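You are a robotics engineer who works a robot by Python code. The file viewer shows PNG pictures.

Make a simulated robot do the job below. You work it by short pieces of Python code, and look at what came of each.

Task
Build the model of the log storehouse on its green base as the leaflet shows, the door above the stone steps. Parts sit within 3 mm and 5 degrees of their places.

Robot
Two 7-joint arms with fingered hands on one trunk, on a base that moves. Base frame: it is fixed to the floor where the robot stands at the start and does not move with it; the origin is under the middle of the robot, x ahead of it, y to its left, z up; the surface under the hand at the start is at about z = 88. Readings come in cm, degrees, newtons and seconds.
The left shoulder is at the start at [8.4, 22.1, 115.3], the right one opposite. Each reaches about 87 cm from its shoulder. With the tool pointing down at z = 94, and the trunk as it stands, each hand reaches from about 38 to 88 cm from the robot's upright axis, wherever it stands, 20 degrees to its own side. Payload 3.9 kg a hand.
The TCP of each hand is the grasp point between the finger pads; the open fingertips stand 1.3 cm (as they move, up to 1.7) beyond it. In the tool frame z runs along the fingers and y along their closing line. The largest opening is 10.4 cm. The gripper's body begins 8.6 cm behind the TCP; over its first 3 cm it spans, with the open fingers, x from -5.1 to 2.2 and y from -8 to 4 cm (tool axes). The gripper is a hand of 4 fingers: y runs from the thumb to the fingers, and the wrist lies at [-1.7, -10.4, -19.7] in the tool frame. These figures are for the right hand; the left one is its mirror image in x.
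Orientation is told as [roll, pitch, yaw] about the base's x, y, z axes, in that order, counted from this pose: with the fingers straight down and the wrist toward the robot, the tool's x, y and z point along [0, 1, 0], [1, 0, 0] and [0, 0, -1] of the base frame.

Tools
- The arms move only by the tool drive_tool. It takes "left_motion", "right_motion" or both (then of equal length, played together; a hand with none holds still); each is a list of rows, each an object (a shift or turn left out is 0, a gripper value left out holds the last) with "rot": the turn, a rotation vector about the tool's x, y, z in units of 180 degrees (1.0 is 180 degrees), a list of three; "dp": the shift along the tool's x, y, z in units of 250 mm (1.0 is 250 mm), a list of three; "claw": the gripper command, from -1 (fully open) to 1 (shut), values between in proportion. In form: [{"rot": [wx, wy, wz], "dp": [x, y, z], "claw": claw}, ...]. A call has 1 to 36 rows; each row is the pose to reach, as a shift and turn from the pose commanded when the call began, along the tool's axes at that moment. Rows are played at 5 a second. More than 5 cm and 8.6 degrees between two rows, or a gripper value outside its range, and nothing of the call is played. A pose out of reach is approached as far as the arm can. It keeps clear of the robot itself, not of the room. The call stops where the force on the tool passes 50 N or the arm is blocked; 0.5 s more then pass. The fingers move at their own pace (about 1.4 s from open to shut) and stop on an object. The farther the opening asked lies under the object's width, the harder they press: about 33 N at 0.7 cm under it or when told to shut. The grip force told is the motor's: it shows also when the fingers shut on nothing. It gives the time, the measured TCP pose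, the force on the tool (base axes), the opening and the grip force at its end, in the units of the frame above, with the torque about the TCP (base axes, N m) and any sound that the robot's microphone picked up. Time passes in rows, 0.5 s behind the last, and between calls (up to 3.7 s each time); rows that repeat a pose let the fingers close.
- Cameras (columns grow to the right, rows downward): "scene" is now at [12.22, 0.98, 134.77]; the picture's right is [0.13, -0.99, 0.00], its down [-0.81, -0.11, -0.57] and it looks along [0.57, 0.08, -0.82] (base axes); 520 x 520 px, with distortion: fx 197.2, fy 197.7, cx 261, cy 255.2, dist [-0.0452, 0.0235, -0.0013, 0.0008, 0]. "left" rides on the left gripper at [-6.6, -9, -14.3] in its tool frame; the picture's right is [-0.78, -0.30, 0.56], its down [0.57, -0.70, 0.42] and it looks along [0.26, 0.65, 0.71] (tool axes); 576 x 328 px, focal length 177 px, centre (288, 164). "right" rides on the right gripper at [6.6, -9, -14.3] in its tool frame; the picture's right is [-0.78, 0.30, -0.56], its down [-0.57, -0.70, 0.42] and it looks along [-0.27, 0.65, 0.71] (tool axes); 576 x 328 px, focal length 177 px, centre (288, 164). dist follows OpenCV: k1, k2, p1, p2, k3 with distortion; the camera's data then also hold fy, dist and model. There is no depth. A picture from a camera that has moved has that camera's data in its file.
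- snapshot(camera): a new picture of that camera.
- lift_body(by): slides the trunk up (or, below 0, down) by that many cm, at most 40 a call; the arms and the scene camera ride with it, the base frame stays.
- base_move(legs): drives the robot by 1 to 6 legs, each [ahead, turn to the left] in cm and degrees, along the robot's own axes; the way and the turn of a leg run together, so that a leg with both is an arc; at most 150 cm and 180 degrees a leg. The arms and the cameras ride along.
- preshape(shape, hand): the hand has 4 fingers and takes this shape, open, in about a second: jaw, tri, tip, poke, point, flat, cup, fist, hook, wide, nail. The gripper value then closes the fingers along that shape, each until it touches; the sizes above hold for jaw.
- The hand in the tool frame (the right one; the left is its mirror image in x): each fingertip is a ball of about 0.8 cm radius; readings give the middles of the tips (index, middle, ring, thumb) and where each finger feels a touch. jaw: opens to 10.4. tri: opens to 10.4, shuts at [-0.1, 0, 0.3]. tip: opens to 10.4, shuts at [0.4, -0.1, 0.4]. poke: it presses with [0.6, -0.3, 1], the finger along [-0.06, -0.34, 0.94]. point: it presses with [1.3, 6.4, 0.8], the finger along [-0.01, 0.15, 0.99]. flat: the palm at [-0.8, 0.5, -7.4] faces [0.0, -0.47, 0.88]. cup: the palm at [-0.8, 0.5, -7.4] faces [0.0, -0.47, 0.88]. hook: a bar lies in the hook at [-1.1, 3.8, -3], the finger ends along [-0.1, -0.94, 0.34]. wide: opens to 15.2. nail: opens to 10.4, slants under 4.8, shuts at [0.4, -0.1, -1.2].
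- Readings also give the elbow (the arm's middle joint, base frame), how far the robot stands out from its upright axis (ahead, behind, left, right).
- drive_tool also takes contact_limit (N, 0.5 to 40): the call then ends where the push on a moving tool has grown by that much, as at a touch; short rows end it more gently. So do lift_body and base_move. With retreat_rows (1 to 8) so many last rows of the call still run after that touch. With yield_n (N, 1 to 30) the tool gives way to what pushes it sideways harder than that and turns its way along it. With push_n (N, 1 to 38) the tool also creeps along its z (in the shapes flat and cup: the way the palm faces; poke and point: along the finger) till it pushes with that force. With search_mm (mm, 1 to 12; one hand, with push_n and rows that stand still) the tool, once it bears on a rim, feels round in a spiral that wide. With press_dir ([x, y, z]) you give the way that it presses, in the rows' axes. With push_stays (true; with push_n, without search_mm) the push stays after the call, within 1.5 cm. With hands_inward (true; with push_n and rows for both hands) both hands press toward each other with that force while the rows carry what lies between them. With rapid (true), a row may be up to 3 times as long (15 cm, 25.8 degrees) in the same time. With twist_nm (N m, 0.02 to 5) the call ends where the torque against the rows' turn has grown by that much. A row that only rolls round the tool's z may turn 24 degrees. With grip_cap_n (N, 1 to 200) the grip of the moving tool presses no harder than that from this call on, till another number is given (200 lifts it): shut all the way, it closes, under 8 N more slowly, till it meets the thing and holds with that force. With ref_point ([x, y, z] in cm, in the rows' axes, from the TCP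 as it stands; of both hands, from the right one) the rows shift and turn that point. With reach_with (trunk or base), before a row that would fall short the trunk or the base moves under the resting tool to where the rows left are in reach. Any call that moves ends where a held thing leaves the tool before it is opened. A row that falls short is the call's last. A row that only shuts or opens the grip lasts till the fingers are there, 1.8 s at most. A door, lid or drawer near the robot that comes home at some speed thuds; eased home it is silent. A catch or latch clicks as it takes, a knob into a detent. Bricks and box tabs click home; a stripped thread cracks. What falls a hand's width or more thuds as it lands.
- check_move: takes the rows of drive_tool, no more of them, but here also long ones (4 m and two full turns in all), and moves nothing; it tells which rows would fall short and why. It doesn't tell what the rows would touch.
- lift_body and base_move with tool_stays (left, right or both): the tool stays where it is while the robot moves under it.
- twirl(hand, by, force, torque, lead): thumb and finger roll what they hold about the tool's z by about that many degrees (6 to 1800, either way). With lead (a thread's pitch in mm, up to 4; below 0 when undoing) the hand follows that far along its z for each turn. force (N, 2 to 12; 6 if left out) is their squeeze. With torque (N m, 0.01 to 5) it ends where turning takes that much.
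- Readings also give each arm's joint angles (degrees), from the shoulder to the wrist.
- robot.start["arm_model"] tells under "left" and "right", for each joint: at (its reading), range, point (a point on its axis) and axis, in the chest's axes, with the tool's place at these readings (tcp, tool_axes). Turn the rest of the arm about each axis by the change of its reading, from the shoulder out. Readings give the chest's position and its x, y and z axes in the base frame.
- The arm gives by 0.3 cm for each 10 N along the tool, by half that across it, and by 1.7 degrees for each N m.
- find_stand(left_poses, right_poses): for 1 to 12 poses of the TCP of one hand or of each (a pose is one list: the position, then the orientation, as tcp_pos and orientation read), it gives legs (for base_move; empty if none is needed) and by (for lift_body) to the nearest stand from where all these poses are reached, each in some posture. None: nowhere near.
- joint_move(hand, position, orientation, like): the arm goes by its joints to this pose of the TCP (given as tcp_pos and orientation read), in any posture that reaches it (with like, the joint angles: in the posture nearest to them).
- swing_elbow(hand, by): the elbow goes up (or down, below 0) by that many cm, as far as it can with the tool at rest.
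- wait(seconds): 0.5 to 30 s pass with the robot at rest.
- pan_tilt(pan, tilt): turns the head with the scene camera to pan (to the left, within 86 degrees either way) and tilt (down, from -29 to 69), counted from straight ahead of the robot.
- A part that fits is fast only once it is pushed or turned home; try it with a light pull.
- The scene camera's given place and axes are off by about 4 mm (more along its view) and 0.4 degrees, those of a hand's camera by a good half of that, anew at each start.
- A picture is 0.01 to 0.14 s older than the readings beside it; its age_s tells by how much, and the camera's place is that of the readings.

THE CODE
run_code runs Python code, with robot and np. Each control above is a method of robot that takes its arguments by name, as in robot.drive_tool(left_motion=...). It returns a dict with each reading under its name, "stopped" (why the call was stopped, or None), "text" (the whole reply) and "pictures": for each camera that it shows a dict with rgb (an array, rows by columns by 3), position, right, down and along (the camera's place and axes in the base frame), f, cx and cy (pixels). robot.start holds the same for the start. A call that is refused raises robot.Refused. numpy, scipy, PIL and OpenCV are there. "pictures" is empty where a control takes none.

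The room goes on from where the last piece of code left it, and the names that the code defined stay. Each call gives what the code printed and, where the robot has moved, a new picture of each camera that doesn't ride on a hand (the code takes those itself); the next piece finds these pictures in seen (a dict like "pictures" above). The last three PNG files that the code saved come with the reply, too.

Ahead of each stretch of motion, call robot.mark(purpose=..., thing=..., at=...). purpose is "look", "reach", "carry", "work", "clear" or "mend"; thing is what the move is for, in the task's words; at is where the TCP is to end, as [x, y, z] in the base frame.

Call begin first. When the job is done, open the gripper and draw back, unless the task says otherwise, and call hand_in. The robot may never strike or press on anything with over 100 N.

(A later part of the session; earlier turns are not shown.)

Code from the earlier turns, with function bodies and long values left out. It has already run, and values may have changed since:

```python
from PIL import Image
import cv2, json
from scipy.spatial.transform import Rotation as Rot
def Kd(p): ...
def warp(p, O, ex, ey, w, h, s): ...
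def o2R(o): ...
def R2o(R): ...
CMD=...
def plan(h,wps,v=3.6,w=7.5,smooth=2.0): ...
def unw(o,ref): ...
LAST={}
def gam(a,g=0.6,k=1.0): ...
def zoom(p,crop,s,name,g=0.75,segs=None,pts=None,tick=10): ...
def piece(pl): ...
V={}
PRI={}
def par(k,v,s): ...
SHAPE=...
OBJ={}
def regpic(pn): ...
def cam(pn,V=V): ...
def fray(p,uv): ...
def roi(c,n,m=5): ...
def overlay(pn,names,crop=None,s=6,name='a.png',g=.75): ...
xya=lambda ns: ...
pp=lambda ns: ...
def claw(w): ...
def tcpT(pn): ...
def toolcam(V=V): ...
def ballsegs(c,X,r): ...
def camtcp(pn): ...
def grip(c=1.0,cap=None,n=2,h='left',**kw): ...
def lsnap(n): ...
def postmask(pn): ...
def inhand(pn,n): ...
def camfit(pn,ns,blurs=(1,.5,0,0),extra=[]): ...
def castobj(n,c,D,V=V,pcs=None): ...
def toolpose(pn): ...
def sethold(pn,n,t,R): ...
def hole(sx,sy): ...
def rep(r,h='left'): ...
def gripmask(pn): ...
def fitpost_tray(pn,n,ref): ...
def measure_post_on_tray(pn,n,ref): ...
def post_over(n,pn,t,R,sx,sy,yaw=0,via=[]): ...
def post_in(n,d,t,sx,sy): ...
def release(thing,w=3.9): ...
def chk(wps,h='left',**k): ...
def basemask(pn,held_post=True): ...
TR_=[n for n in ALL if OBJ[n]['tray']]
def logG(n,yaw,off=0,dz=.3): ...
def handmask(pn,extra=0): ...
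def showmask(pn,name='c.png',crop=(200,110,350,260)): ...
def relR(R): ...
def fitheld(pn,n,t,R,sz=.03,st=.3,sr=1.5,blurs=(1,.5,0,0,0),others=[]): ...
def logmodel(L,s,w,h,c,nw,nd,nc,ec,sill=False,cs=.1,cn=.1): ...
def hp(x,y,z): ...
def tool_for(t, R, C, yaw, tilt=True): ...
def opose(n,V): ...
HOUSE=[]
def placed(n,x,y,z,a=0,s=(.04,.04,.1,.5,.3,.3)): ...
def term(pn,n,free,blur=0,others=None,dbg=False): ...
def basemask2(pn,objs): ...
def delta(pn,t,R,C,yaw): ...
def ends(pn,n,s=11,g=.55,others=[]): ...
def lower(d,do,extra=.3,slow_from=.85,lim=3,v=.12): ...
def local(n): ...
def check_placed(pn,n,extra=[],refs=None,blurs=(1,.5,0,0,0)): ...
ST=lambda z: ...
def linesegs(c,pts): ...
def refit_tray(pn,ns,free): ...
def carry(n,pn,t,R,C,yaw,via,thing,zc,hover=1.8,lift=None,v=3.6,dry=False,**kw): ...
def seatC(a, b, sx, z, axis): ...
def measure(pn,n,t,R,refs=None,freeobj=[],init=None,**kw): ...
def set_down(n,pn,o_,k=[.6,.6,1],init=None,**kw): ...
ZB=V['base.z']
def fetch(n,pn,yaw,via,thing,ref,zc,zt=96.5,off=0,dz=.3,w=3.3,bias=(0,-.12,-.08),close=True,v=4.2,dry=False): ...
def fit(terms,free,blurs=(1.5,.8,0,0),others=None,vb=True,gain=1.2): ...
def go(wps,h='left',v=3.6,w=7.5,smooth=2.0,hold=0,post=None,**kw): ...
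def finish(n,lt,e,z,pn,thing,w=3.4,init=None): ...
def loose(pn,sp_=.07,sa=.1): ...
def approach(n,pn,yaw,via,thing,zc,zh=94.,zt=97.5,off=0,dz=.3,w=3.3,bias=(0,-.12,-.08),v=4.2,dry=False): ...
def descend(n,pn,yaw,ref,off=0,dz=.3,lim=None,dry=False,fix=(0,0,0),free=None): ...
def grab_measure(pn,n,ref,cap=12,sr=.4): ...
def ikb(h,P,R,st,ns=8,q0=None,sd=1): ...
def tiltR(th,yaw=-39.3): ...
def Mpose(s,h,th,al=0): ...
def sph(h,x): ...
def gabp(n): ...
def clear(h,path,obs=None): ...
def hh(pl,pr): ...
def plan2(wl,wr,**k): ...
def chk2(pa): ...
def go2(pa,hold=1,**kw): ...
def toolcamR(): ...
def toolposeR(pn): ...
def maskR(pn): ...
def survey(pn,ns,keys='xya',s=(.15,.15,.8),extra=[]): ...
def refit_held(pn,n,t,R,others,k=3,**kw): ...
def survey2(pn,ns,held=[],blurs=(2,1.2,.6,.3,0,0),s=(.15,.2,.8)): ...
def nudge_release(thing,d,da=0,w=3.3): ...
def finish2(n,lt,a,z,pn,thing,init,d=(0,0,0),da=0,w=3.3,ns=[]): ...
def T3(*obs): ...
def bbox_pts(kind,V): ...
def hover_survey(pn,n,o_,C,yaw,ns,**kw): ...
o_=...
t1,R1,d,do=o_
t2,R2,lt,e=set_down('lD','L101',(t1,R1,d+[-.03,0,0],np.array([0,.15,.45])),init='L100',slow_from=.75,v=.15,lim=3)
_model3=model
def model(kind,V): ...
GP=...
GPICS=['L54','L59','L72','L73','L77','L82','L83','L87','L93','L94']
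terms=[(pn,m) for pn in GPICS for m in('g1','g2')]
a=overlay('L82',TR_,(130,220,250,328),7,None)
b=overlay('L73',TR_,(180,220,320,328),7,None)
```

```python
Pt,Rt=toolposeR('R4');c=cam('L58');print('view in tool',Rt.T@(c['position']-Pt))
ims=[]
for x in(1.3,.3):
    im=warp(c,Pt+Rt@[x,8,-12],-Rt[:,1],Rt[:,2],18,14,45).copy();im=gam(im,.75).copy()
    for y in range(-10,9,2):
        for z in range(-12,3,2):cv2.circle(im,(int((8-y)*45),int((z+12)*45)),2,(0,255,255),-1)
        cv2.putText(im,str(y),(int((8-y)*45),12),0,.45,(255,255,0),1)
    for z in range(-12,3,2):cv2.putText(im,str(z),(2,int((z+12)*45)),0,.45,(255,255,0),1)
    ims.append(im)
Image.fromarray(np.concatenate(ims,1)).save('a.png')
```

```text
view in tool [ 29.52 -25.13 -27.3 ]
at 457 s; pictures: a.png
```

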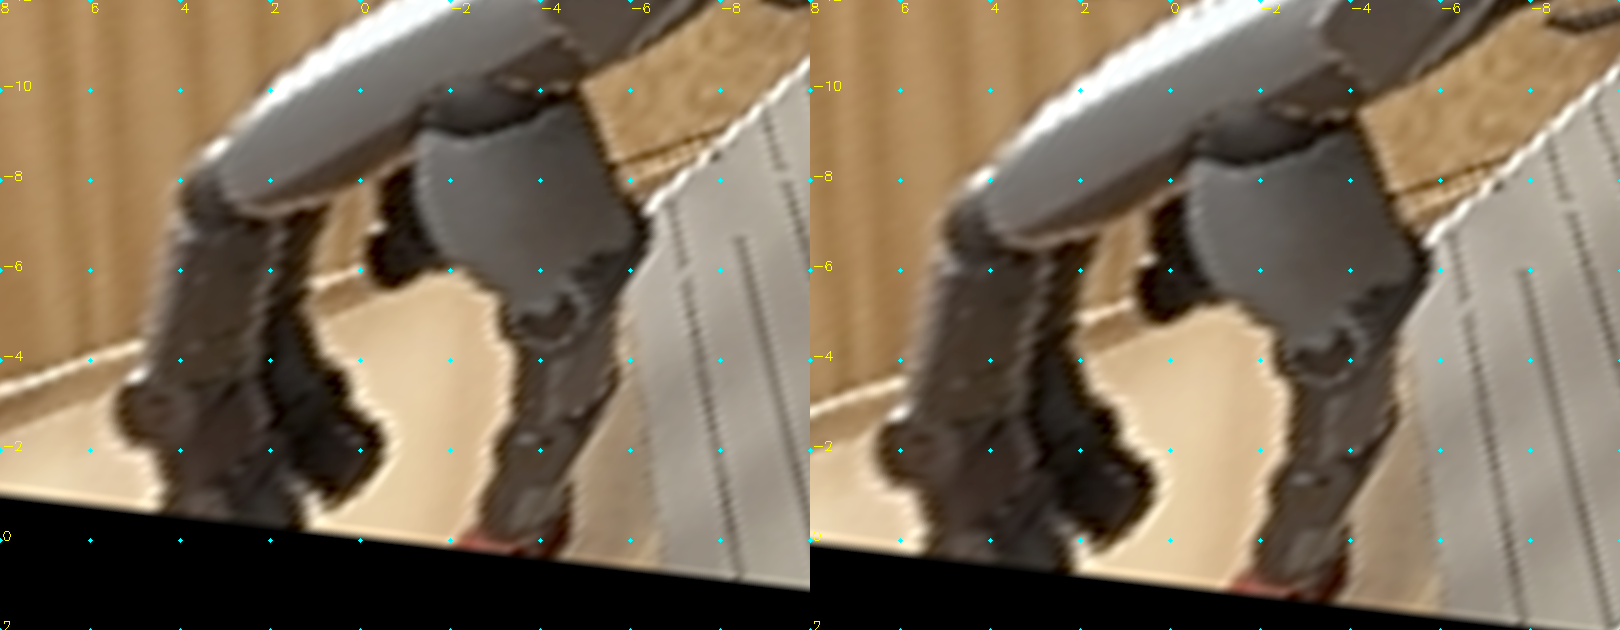

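```python
def gabG(n,yaw,off=0,h=4.4,tilt=0):
    R_,t_=opose(n,V);a=V[n+'.a']-90;a=a+180*np.round((yaw-a)/180);R0=o2R([0,0,a]);o=np.array([0,tilt,a-1.2])
    return t_+[0,0,h]+R0@[off-.12,0,0]-o2R(o)@[0,.0,.35],o
G,o=gabG('g2',-90,.4,4.4,-7);print(G,o)
Rg=o2R(o);wps=[dict(P=[40,39,106.5],v=3),dict(P=[41,10,104]),dict(P=G-8*Rg[:,2]*[0,.3,1],o=o,c=claw(2.6)),dict(P=G-3.8*Rg[:,2]*[0,.3,1],v=2.2)]
s=chk(wps+[dict(P=G)]);print(s)
if s=='OK':
    robot.mark(purpose='reach',thing='gable',at=G.tolist())
    r=go(wps,hold=1,v=4.2);print(r['left_fingertips']);lsnap('L103');loose('L103',.1,.1)
    fit([('L103',m) for m in('roof','g2','g1')],pp(['L103']),blurs=(1.5,1,.5,0,0),vb=False,gain=1.4,others=TR_)
    Pt,Rt=toolpose('L103');print(Pt-CMD['left']['P'],R2o(Rt));overlay('L103',TR_,(190,80,450,300),4,'a.png')
```

```text
[ 40.71 -12.28  93.4 ] [  0.    -7.   -91.47]
OK
t 463.2 | P [40.66, -12.06, 97.19] [0.1, -7.2, -91.4] | cmd [ 40.71 -12.14  97.17] [  0.   -7.  -91.5] | F [0.3, 0.7, -0.7] T [0.01, 0.03, -0.02] w 2.76 gf 0.0 q [-6, 41, -18, 122, 56, -58, -28] chest 137.78
[[-0.96, 2.05, 0.41], [1.1, 2.07, 0.22], [2.98, -0.73, -5.48], [-0.03, -2.19, 0.29]]
  camtcp [ 40.64 -12.37  97.19] [  0.01  -7.35 -91.42] minus cmd [-0.07 -0.23  0.02]
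[-0.   -0.24  0.02] [  0.03  -7.31 -91.4 ]
at 464 s; pictures: scene, a.png
```

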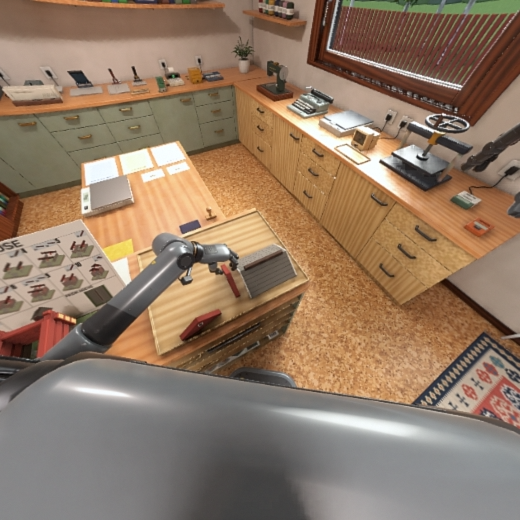

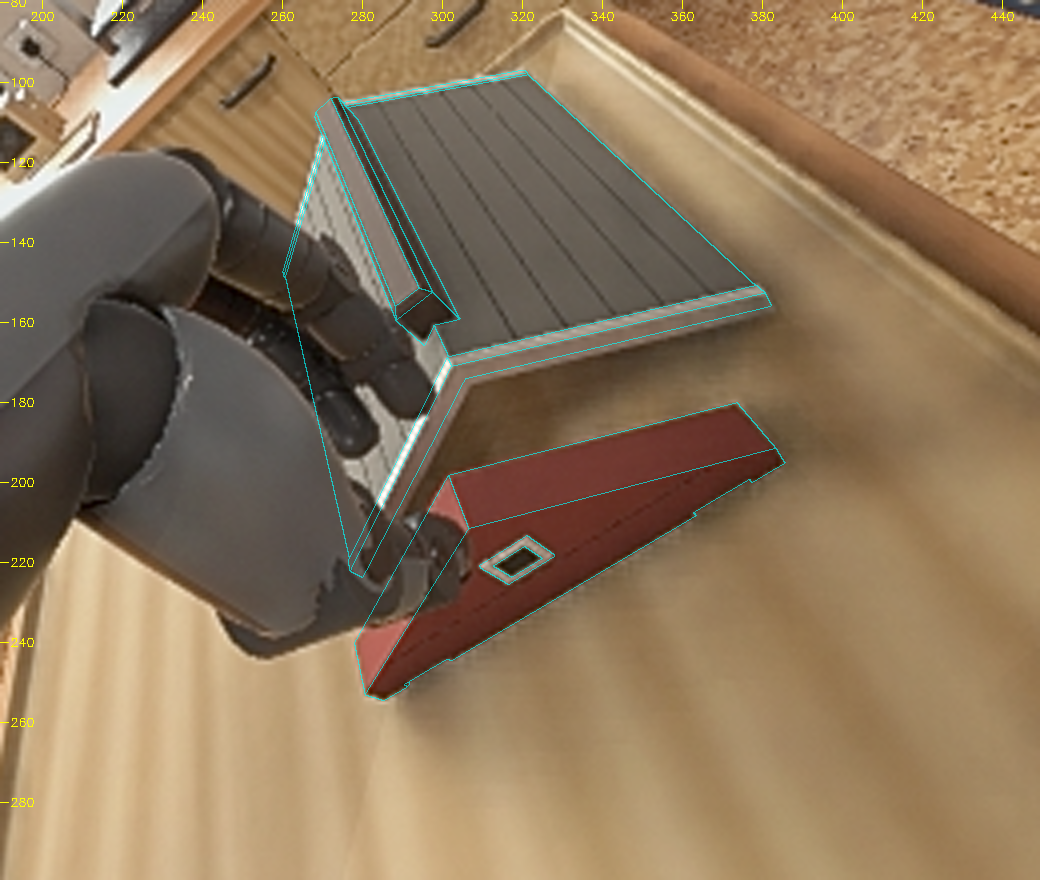

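```python
P=CMD['left']['P']+G-Pt+[0,.08,0]
r=go([dict(P=P+[0,0,2.4],v=.7),dict(P=P,v=.5)],smooth=1,contact_limit=3.5);print(r['left_fingertips'],r.get('left_touch'))
if CMD['left']['P'][2]-P[2]<.3:
    r=go([dict(c=1,n=2)],smooth=0,grip_cap_n=12);print(r['left_fingertips'])
    lsnap('L104');loose('L104',.1,.1);fit([('L104',m) for m in('roof','g1')],pp(['L104']),blurs=(1.5,1,.5,0,0),vb=False,gain=1.4,others=TR_)
    overlay('L104',TR_,(190,80,450,300),4,'a.png')
```

```text
t 467.7 | P [40.61, -12.0, 93.66] [0.1, -7.2, -91.4] | cmd [ 40.71 -11.96  93.38] [  0.   -7.  -91.5] | F [0.2, 0.3, -0.4] T [-0.01, -0.01, 0.01] w 2.76 gf 0.0 q [-6, 39, -20, 116, 55, -54, -32] chest 137.65
[[-0.96, 2.05, 0.41], [1.1, 2.07, 0.22], [2.98, -0.73, -5.48], [-0.03, -2.19, 0.29]] None
t 469.3 | P [40.63, -11.99, 93.66] [0.1, -7.2, -91.4] | cmd [ 40.71 -11.96  93.38] [  0.   -7.  -91.5] | F [0.13, 0.2, -0.08] T [-0.01, 0.02, 0.01] w 1.61 gf 12.2 q [-6, 39, -20, 116, 55, -54, -32] chest 137.65
    left_touch [[-0.75, 0.81, 0.31], [1.05, 0.88, 0.3], None, [-0.01, -0.96, 0.31]]
[[-0.78, 1.5, 0.52], [1.06, 1.52, 0.34], [2.99, -0.65, -5.93], [0.01, -1.47, 0.28]]
  camtcp [ 40.71 -12.03  93.59] [ -0.1   -7.41 -91.38] minus cmd [ 0.   -0.07  0.21]
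at 470 s; pictures: scene, a.png
```

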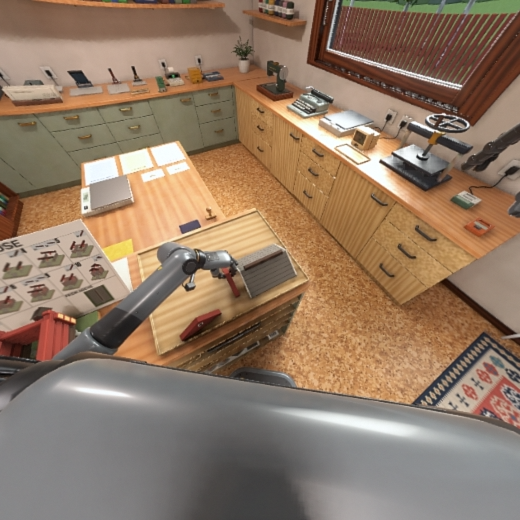

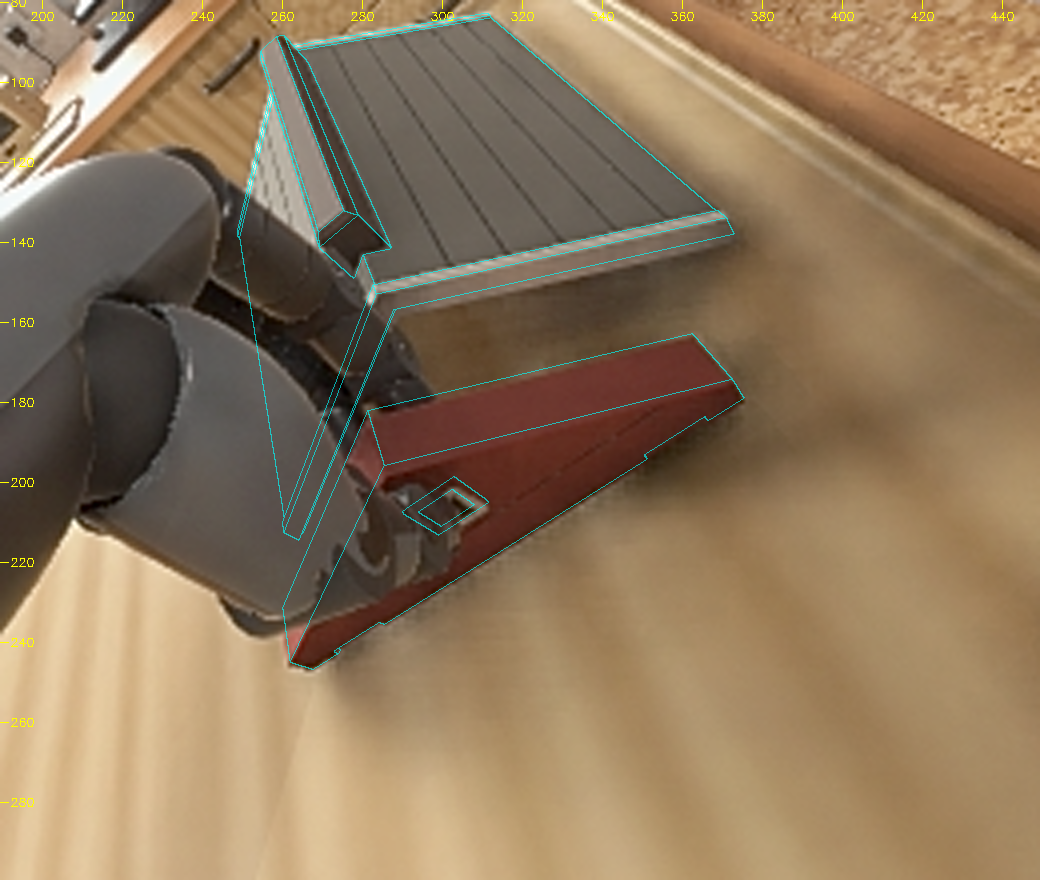

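```python
t,R,Pt,Rt=inhand('L104','g2');print(t,relR(R))
V['g2.r']=-3;t,R,Pt,Rt=inhand('L104','g2')
t,R=refit_held('L104','g2',t,R,['roof'],sz=.04,st=.2,sr=3);print(V['g2.r'],opose('g2',V)[1]);overlay('L104',['g2'],name='b.png')
TR_.remove('g2');OBJ['g2']['off']=True
def tool_for2(t,R,C,yaw,roll=1.):
    a,tl,ro=relR(R);best=None
    for k in(0,180):
        Rw=Rot.from_euler('z',yaw+V['base.a']+90+k,degrees=True).as_matrix();Rt=Rw@R.T;o=unw(R2o(Rt),[0,0,yaw])
        if abs(o[2]-yaw)<60:best=Rt,o
    Rt,o=best;return C-Rt@t,o
def delta2(pn,t,R,C,yaw):
    Pt,Rt=toolpose(pn);P,o=tool_for2(t,R,C,yaw);d=P-Pt;do=o-unw(R2o(Rt),o);print('delta',d,'dori',do);return d,do
def carry2(n,pn,t,R,C,yaw,via,thing,zc,hover=1.5,v=4.2,dry=False,**kw):
    P,o=tool_for2(t,R,C,yaw)
    wps=via+[dict(P=[P[0],P[1],zc],o=o),dict(P=P+[0,0,hover],v=2)]
    s=chk(wps+[dict(P=P)]);print(s,P,o)
    if s!='OK' or dry:return None
    robot.mark(purpose='carry',thing=thing,at=P.tolist())
    r=go(wps,hold=1,v=v);print('elbow',r['left_elbow'],'tips',r['left_fingertips'])
    lsnap(pn);t1,R1=measure(pn,n,t,R,**dict(dict(sz=.03,st=.4,sr=2),**kw));d,do=delta2(pn,t1,R1,C,yaw)
    overlay(pn,['base']+HOUSE+[n],(190,80,470,320),4,'a.png');return t1,R1,d,do
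Cm=seatC('lA','lD',-1,ZB+11.05,0);C=hp(-7,0,ZB+11.05);print(Cm,C)
P0=CMD['left']['P']
via=[dict(P=P0+[0,.7,5],v=2.5),dict(P=[45,8,107],o=[0,-5,-60]),dict(P=[44,30,110],o=[0,-3,-25]),dict(P=[38,42,110],o=[0,-3,-5])]
carry2('g2','L105',t,R,C,0,via,'gable',109.5,dry=True)
```

```text
[-0.3  -0.39  4.92] [-1.17 -0.12  7.16]
L104 in hand [-0.27 -0.41  4.91] yaw/tilt/roll [-0.89 -0.07  4.39] tool [ 40.73 -12.1   93.58] [  0.02  -7.16 -91.44]
L104 in hand [-0.27 -0.42  4.89] yaw/tilt/roll [-0.89 -0.05  4.42] tool [ 40.73 -12.1   93.58] [  0.02  -7.16 -91.44]
-2.7391648845993934 [ 40.46 -12.29  88.67]
notches [33.16 50.38] [33.11 39.36] span 11.02 z 101.58
[ 33.13  44.87 101.6 ] [ 33.15  44.82 101.6 ]
OK [ 33.2   45.09 106.51] [ 0.01 -4.42 -1.  ]
at 472 s; pictures: scene, b.png
```

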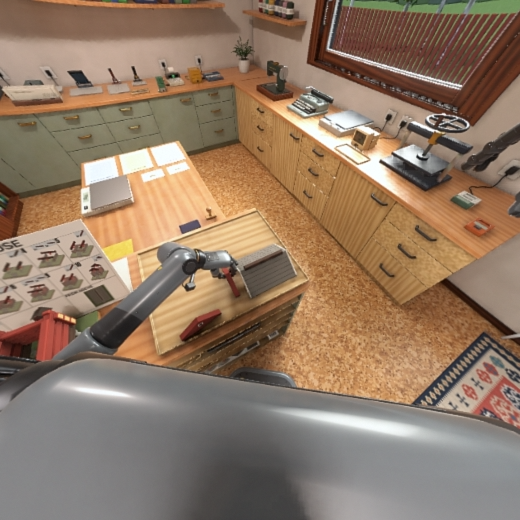

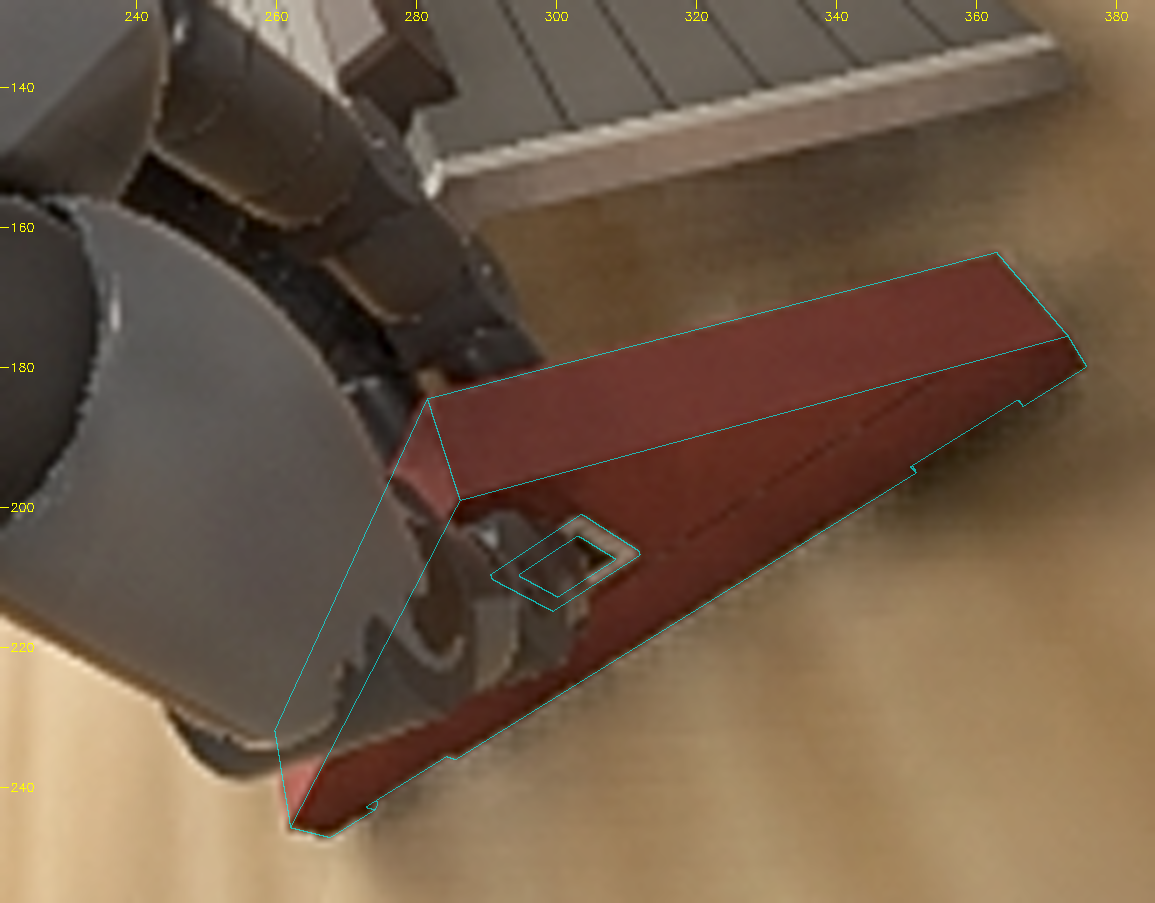

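```python
o_=carry2('g2','L105',t,R,C,0,via,'gable',110,hover=1.8)
```

```text
OK [ 33.2   45.09 106.51] [ 0.01 -4.42 -1.  ]
t 478.7 | P [32.9, 45.41, 108.29] [-0.1, -4.4, -0.9] | cmd [ 33.2   45.09 108.31] [ 0.  -4.4 -1. ] | F [0.7, 0.3, 0.0] T [0.0, 0.03, 0.01] w 1.7 gf 12.2 q [-56, 1, 66, 134, 68, -67, -20] chest 137.6
    left_touch [[-0.78, 0.87, 0.36], [1.08, 0.94, 0.32], None, [0.02, -0.86, 0.27]]
elbow [-8.2, 28.72, 120.83] tips [[-0.86, 1.4, 0.28], [1.06, 1.52, 0.34], [3.07, -0.37, -6.35], [0.01, -1.47, 0.28]]
  camtcp [ 32.92  45.39 108.23] [-0.28 -4.36 -0.88] minus cmd [-0.28  0.31 -0.08]
camcorr [-0.11 -0.06 -0.03  0.01  0.02 -0.04]
L105 in hand [-0.21 -0.37  4.87] yaw/tilt/roll [-0.61 -0.29  4.45] tool [ 32.96  45.43 108.34] [-0.33 -4.37 -0.86]
delta [ 0.18 -0.37 -1.86] dori [ 0.09 -0.08  0.15]
at 479 s; pictures: scene, a.png
```

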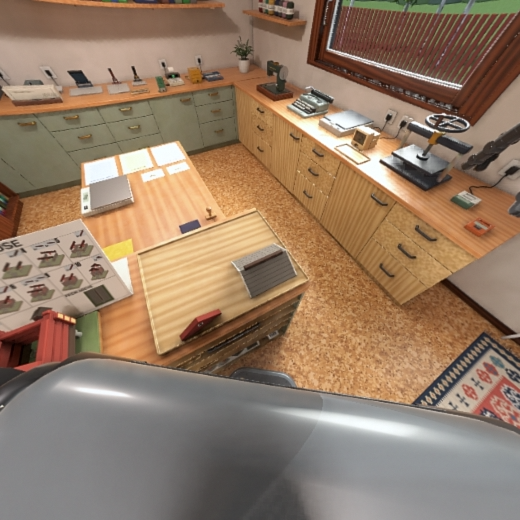

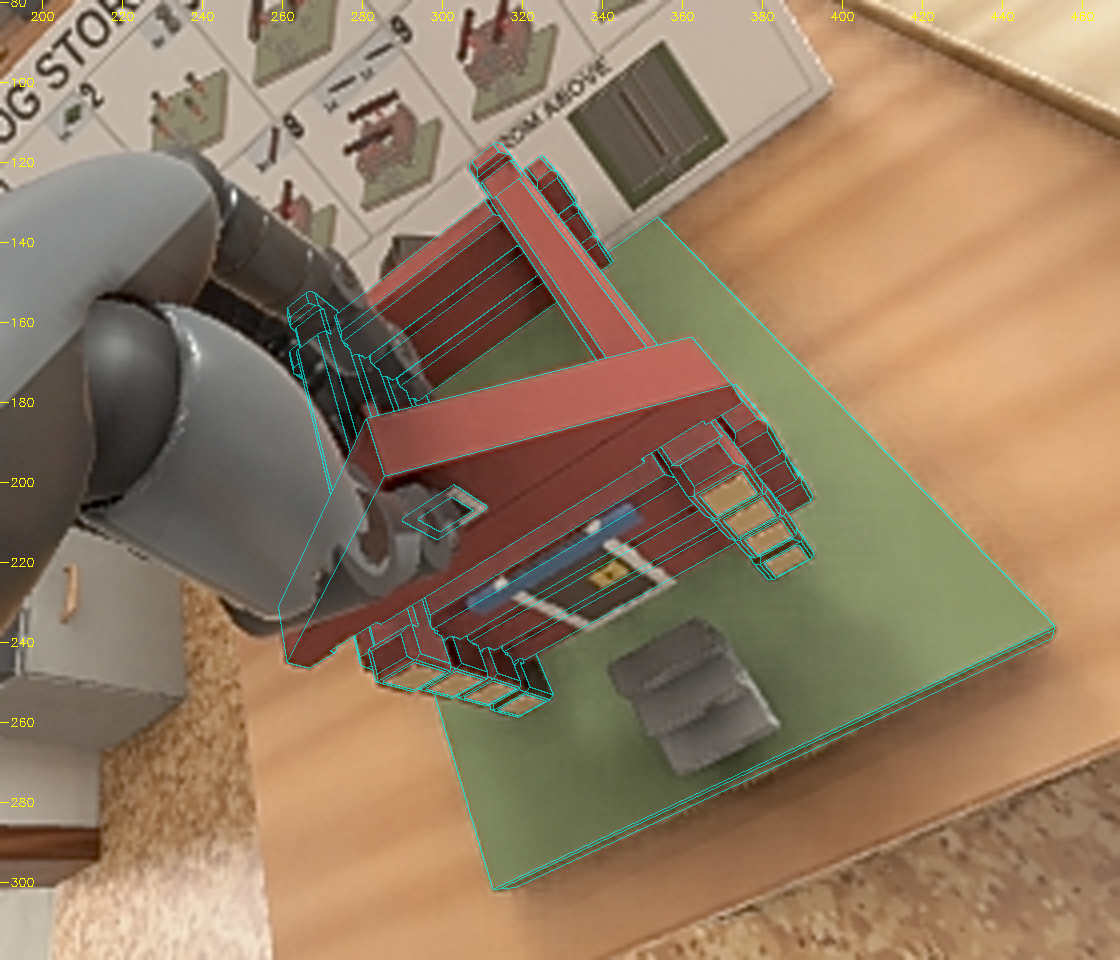

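```python
def set_down2(n,pn,o_,init,k=[.6,1,1],**kw):
    t1,R1,d,do=o_;Ps=lower(d,do*k,**kw);print('tips',LAST['r']['left_fingertips'])
    lsnap(pn);t2,R2=measure(pn,n,t1,R1,sz=.05,st=.7,sr=1.5,init=init);lt,e=local(n)
    overlay(pn,['base']+HOUSE+[n],(230,130,430,290),6,'a.png');zoom(cam(pn),(230,130,430,290),6,'b.png');return t2,R2,lt,e
t2,R2,lt,e=set_down2('g2','L106',o_,'L105',slow_from=.8,v=.15,lim=3)
```

```text
t 483.8 | P [33.17, 44.84, 106.33] [-0.1, -4.3, -0.9] | cmd [ 33.38  44.71 106.33] [ 0.1 -4.5 -0.8] | F [-0.3, 0.2, 1.2] T [-0.03, -0.03, 0.02] w 1.67 gf 12.3 q [-55, -1, 64, 134, 65, -66, -21] chest 137.6
   STOP: stopped in row 11 (left hand): the force on the tool changed by as much as was asked; the commanded pose now lies on the row's line, as far along as the tool got
    left_touch [[-0.77, 0.93, 0.27], [1.15, 0.93, 0.3], None, [-0.01, -0.97, 0.28]]
height above seat -0.13
tips [[-0.86, 1.4, 0.28], [1.06, 1.52, 0.34], [3.07, -0.37, -6.35], [0.01, -1.47, 0.28]]
  camtcp [ 33.11  44.74 106.46] [-0.21 -4.36 -0.86] minus cmd [-0.26  0.03  0.13]
camcorr [-0.17  0.12  0.05  0.08  0.08 -0.11]
L106 in hand [-0.23 -0.36  4.83] yaw/tilt/roll [-0.84 -0.24  4.38] tool [ 33.13  44.92 106.45] [-0.37 -4.41 -0.86]
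g2 on base [-7.02 -0.17 11.06] rpy [-0.02  0.19 90.07]
at 484 s; pictures: scene, a.png, b.png
```

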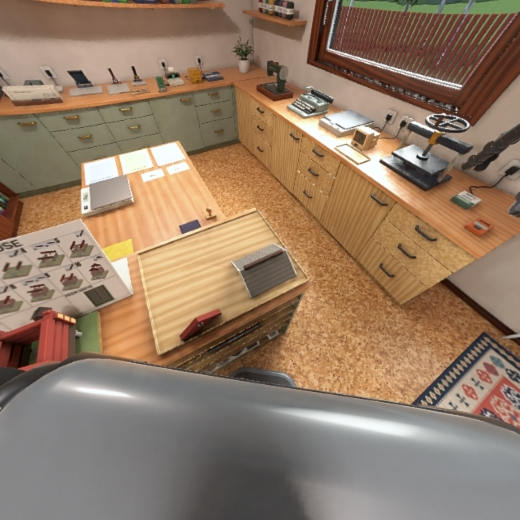

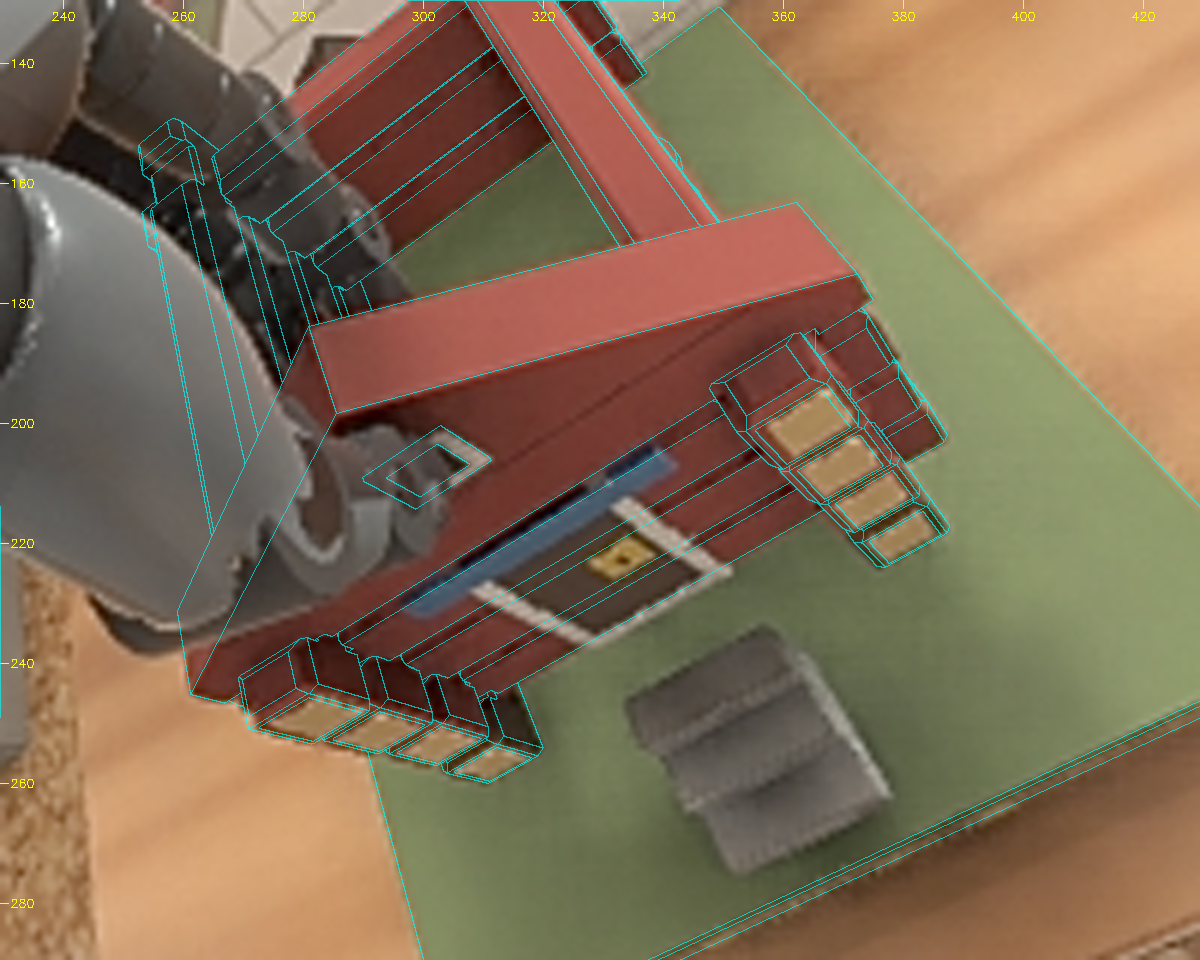

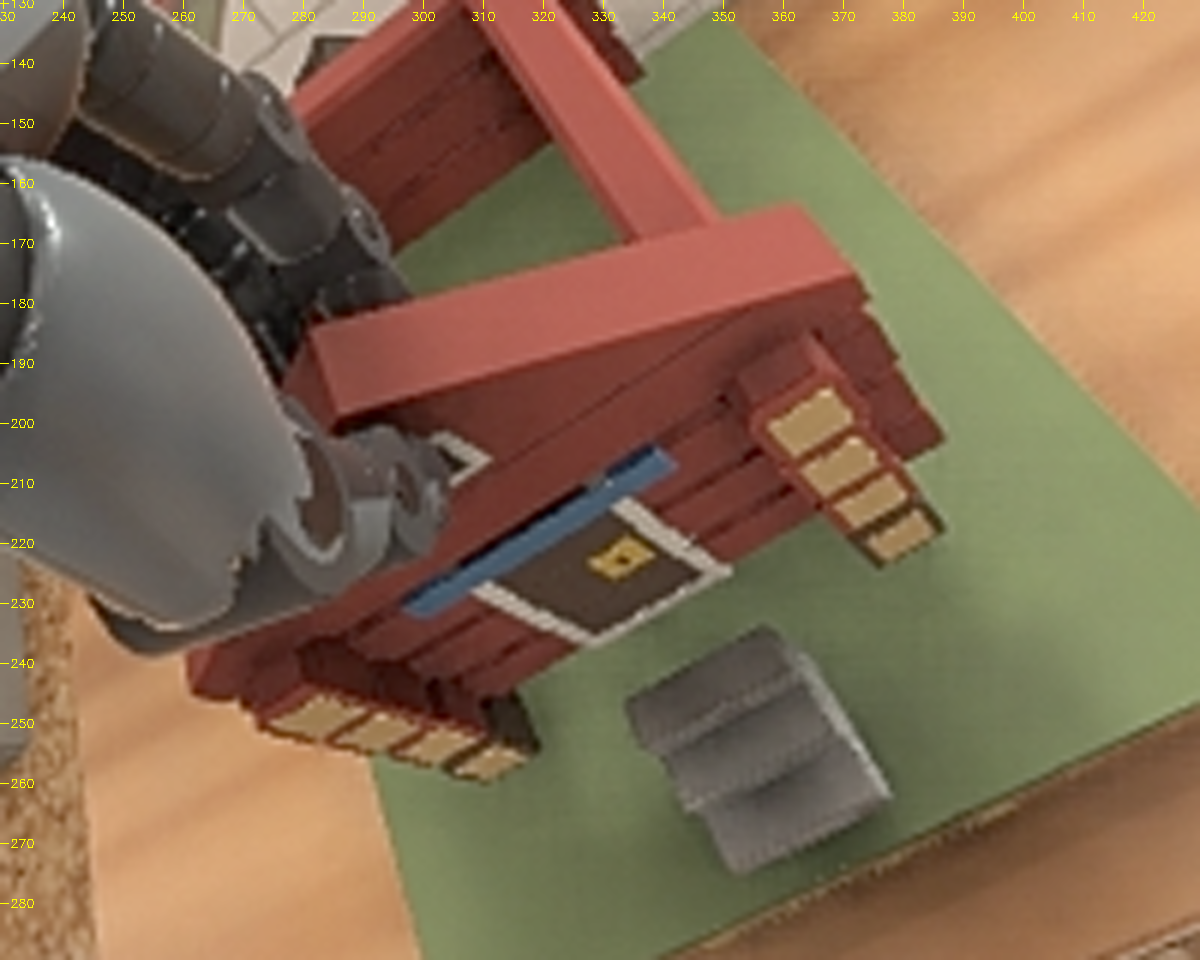

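```python
finish2('g2',lt,90,11.05,'L107','gable','L106',d=(0,.15,.06),w=3.5,ns=['lA','lD','d3','sC','lF','lC'])
```

```text
t 486.3 | P [33.01, 44.96, 106.45] [-0.1, -4.3, -0.9] | cmd [ 33.38  44.86 106.39] [ 0.1 -4.5 -0.8] | F [-0.05, 0.09, -0.39] T [0.04, -0.01, 0.0] w 3.38 gf 0.0 q [-55, 0, 64, 134, 65, -66, -21] chest 137.6
  camtcp [ 33.21  44.85 106.6 ] [-0.18 -4.4  -0.8 ] minus cmd [-0.16 -0.01  0.21]
g2 on base [-7.   -0.04 11.08] rpy [ 0.24 -0.23 90.24]
g2 on base [-6.99 -0.16 11.05] rpy [ 0.    0.   90.12]
lA on base [-0.07  5.43 11.03] rpy [0.   0.   0.09]
lD on base [-0.04 -5.63 11.03] rpy [0.   0.   0.17]
d3 on base [-6.93 -0.08  9.83] rpy [ 0.   0.  89.8]
sC on base [ 7.   -0.04  9.83] rpy [ 0.    0.   89.98]
lF on base [0.04 5.45 8.63] rpy [0.   0.   0.06]
lC on base [ 0.04 -5.57  8.63] rpy [ 0.    0.   -0.05]
at 487 s; pictures: scene, c.png
```

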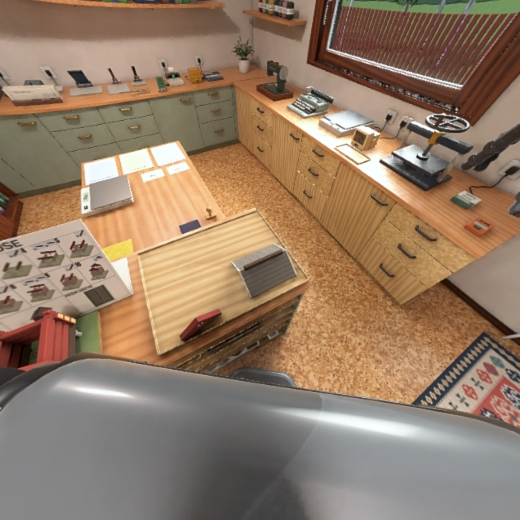

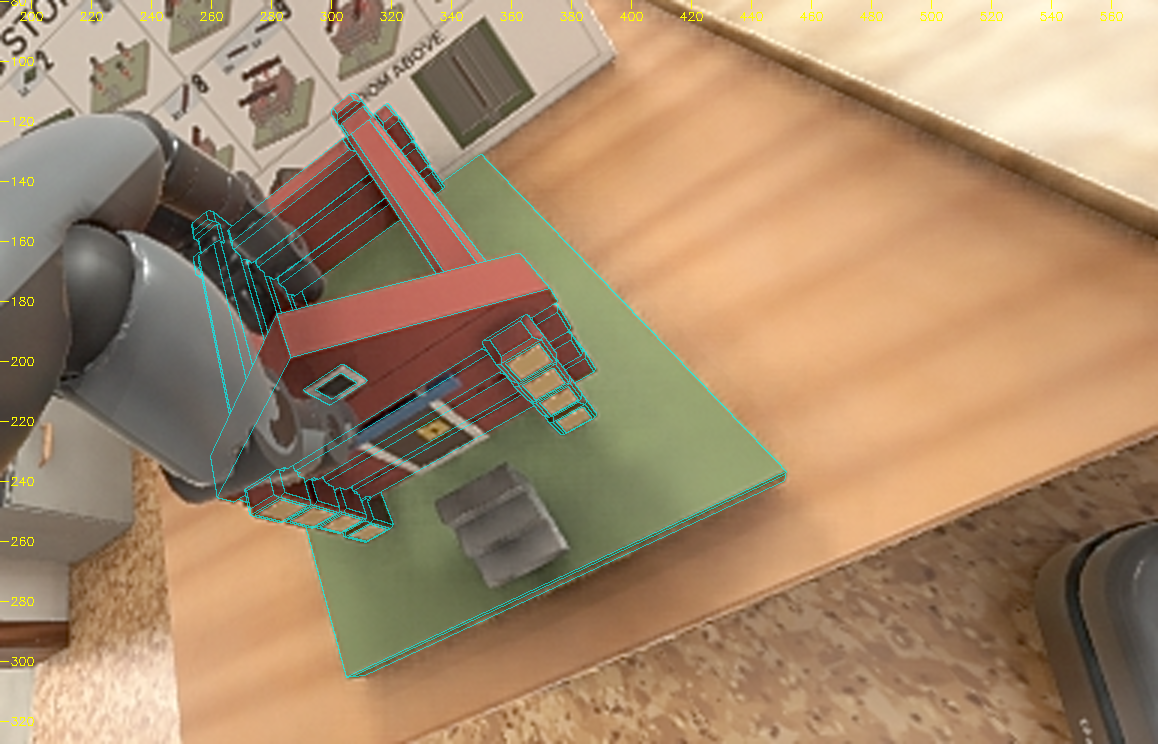

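```python
for yaw in(10,-170):
    G,o=gabG('g1',yaw,0,3.8,0)
    for nm,v1 in(('a',[dict(P=[44,25,109],o=[0,0,-15]),dict(P=[40,5,101],o=[0,0,-5])]),('b',[dict(P=[42,28,109],o=[0,0,-60]),dict(P=[36,10,102],o=[0,0,-140])])):
        if (nm=='a')!=(yaw==10):continue
        wps=[dict(P=[33.4,44.9,111],v=3)]+v1+[dict(P=G+[0,0,5],o=o,c=claw(3.3)),dict(P=G,v=2)]
        back=[dict(P=G+[0,0,3.5],v=2.5)]+([dict(P=[42,5,102],o=[0,0,-5]),dict(P=[47,25,109],o=[0,0,0])] if yaw==10 else [dict(P=[42,8,103],o=[0,0,-110]),dict(P=[47,24,109],o=[0,0,-20])])+[dict(P=[47.2,44.8,109],o=[0,0,0]),dict(P=[47.2,44.8,105.7])]
        print(yaw,G,chk(wps),'|',chk(wps+back))
```

```text
10 [29.62  2.92 92.8 ] 22 rows: row 9, 10, 11, 12, 13, 14, 15, 16, 17, 18, 19, 20, 21, 22 (row 9: the arm would meet the robot's body; short by 0.7 cm and 0.0 degrees; another posture of the arm reaches the last pose; with reach_with the robot looks for a place  | 36 rows: row 8, 9, 10, 11, 12, 13, 14, 15, 16, 17, 18, 19, 20, 21, 22, 23, 24, 25, 26, 27, 28, 29 (row 8: the arm would meet the robot's body; short by 0.8 cm and 0.0 degrees; another posture of the arm reaches the last pose; with reach_wi
-170 [29.58  3.16 92.8 ] OK | OK
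at 489 s; pictures: scene
```

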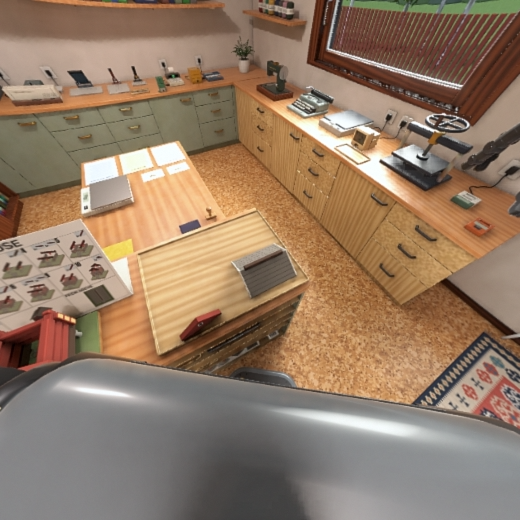

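```python
G,o=gabG('g1',10,0,3.8,0)
for v1 in([dict(P=[48,22,108],o=[0,0,-22]),dict(P=[42,-2,100],o=[0,0,-15])],[dict(P=[50,18,106],o=[0,0,-25]),dict(P=[38,-4,98],o=[0,0,-10])]):
    wps=[dict(P=[33.4,44.9,111],v=3)]+v1+[dict(P=G+[0,0,4],o=o,c=claw(3.3)),dict(P=G,v=2)]
    back=[dict(P=G+[0,0,3],v=2.5),dict(P=[42,1,100],o=[0,0,-10]),dict(P=[49,22,108.5],o=[0,0,-10]),dict(P=[47.2,44.8,109],o=[0,0,0]),dict(P=[47.2,44.8,105.7])]
    print(chk(wps),'|',chk(wps+back))
G,o=gabG('g1',-170,0,3.8,0)
wps=[dict(P=[33.4,44.9,111],v=3),dict(P=[42,28,109],o=[0,0,-60]),dict(P=[36,10,102],o=[0,0,-140]),dict(P=G+[0,0,5],o=o,c=claw(3.3)),dict(P=G,v=2)]
back=[dict(P=G+[0,0,3.5],v=2.5),dict(P=[44,22,108.5],o=[0,0,-178]),dict(P=[47.2,44.8,109],o=[0,0,-180]),dict(P=[47.2,44.8,105.7])]
print(chk(wps+back),clear('left',plan('left',wps+back)))
```

```text
OK | OK
OK | OK
OK {'roof': (np.float64(16.2), 27, 9), 'gab': (np.float64(0.7), 28, 1), 'leaf': (np.float64(7.0), 44, 11)}
at 492 s; pictures: scene
```

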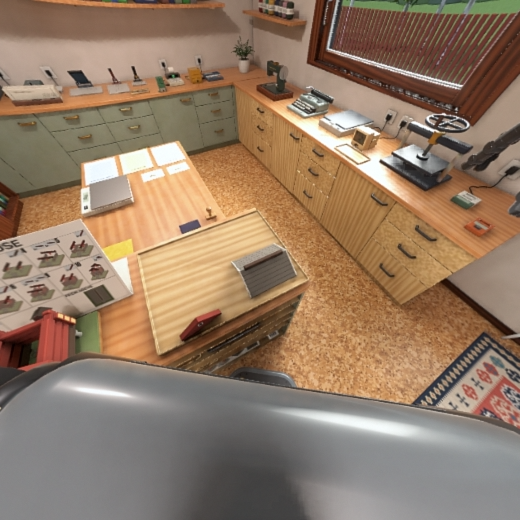

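```python
G,o=gabG('g1',-170,0,3.8,0)
wps=[dict(P=[33.4,44.9,111],v=3),dict(P=[42,28,109],o=[0,0,-60]),dict(P=[36,10,103],o=[0,0,-140]),dict(P=G+[0,0,7],o=o,c=claw(3.3)),dict(P=G+[0,0,4.2],v=2)]
s=chk(wps+[dict(P=G)]);print(s)
if s=='OK':
    robot.mark(purpose='reach',thing='gable',at=G.tolist())
    r=go(wps,hold=1,v=4.2);print(r['left_fingertips']);lsnap('L108');loose('L108',.1,.1)
    fit([('L108',m) for m in('roof','g1')],pp(['L108']),blurs=(1.5,1,.5,0,0),vb=False,gain=1.4,others=TR_)
    Pt,Rt=toolpose('L108');print(Pt-CMD['left']['P'],R2o(Rt));overlay('L108',TR_,(150,100,410,320),4,'a.png')
```

```text
OK
t 500.6 | P [29.5, 3.42, 97.38] [0.2, -0.1, -171.3] | cmd [29.58  3.16 97.  ] [   0.     0.  -171.4] | F [0.1, 0.4, -0.8] T [0.03, 0.0, 0.0] w 3.34 gf 0.0 q [-10, 54, -16, 131, 84, -98, -93] chest 137.64
[[-0.92, 2.39, 0.38], [1.01, 2.38, 0.45], [3.1, -0.7, -5.39], [0.01, -2.59, 0.2]]
  camtcp [29.24  3.12 97.39] [   0.18   -0.09 -171.51] minus cmd [-0.34 -0.04  0.39]
[-0.14  0.01  0.41] [   0.22    0.05 -171.34]
at 501 s; pictures: scene, a.png
```

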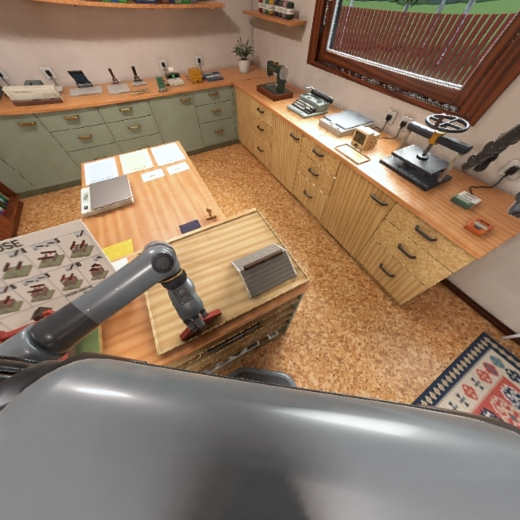

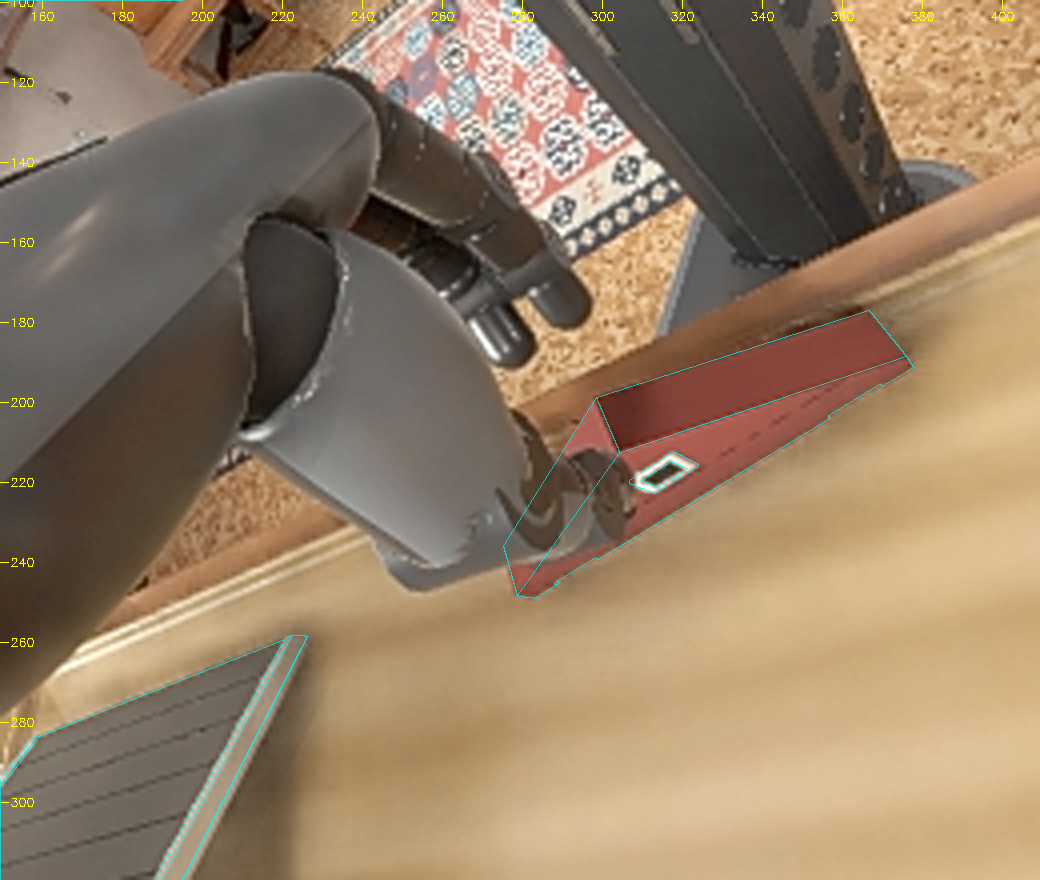

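```python
P=CMD['left']['P']+G-Pt
r=go([dict(P=P+[0,0,2.4],v=1.6),dict(P=P,v=1.2)],smooth=1,hold=1,post=[1,1],grip_cap_n=12);print(r['left_fingertips'])
lsnap('L109');loose('L109',.1,.1)
for i in range(6):V['L109.%d'%i]=V['L108.%d'%i]
fit([('L109','roof')],pp(['L109']),blurs=(1.5,1,.5,0,0),vb=False,gain=1.4,others=TR_)
t,R,Pt,Rt=inhand('L109','g1');t,R=refit_held('L109','g1',t,R,['roof'],sz=.03,st=.2,sr=2);overlay('L109',['g1'],name='b.png')
TR_.remove('g1');OBJ['g1']['off']=True
Cm=seatC('lA','lD',1,ZB+11.05,0);C=hp(7,0.02,ZB+11.05);print(Cm,C)
via=[dict(P=CMD['left']['P']+[0,0,4],v=2.5),dict(P=[44,21,108.5],o=[0,0,-178])]
carry2('g1','L110',t,R,C,-180,via,'gable',109,dry=True)
```

```text
t 506.0 | P [29.6, 3.18, 92.65] [0.2, -0.1, -171.3] | cmd [29.72  3.15 92.39] [   0.     0.  -171.4] | F [0.02, 0.09, -0.07] T [-0.03, -0.02, 0.03] w 1.18 gf 12.0 q [-9, 52, -22, 124, 78, -94, -98] chest 137.64
    left_touch [[-0.77, 0.65, 0.41], [1.08, 0.7, 0.48], None, [0.08, -1.08, 0.28]]
[[-0.83, 1.3, 0.39], [1.07, 1.31, 0.44], [3.04, -0.69, -6.05], [0.13, -1.65, 0.27]]
  camtcp [29.46  2.99 92.69] [   0.15   -0.09 -171.31] minus cmd [-0.25 -0.16  0.3 ]
L109 in hand [-0.1  -0.24  4.01] yaw/tilt/roll [-0.15  0.1   4.41] tool [29.56  2.93 92.66] [   0.18   -0.06 -171.26]
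L109 in hand [-0.05 -0.28  4.01] yaw/tilt/roll [-0.13  0.03  6.5 ] tool [29.56  2.93 92.66] [   0.18   -0.06 -171.26]
L109 in hand [-0.04 -0.31  4.01] yaw/tilt/roll [-0.15 -0.03  8.52] tool [29.56  2.93 92.66] [   0.18   -0.06 -171.26]
notches [47.09 50.23] [47.1  39.19] span 11.05 z 101.58
[ 47.1   44.71 101.6 ] [ 47.15  44.82 101.6 ]
OK [ 47.44  44.78 105.61] [  -0.     -8.52 -180.26]
at 508 s; pictures: scene, b.png
```

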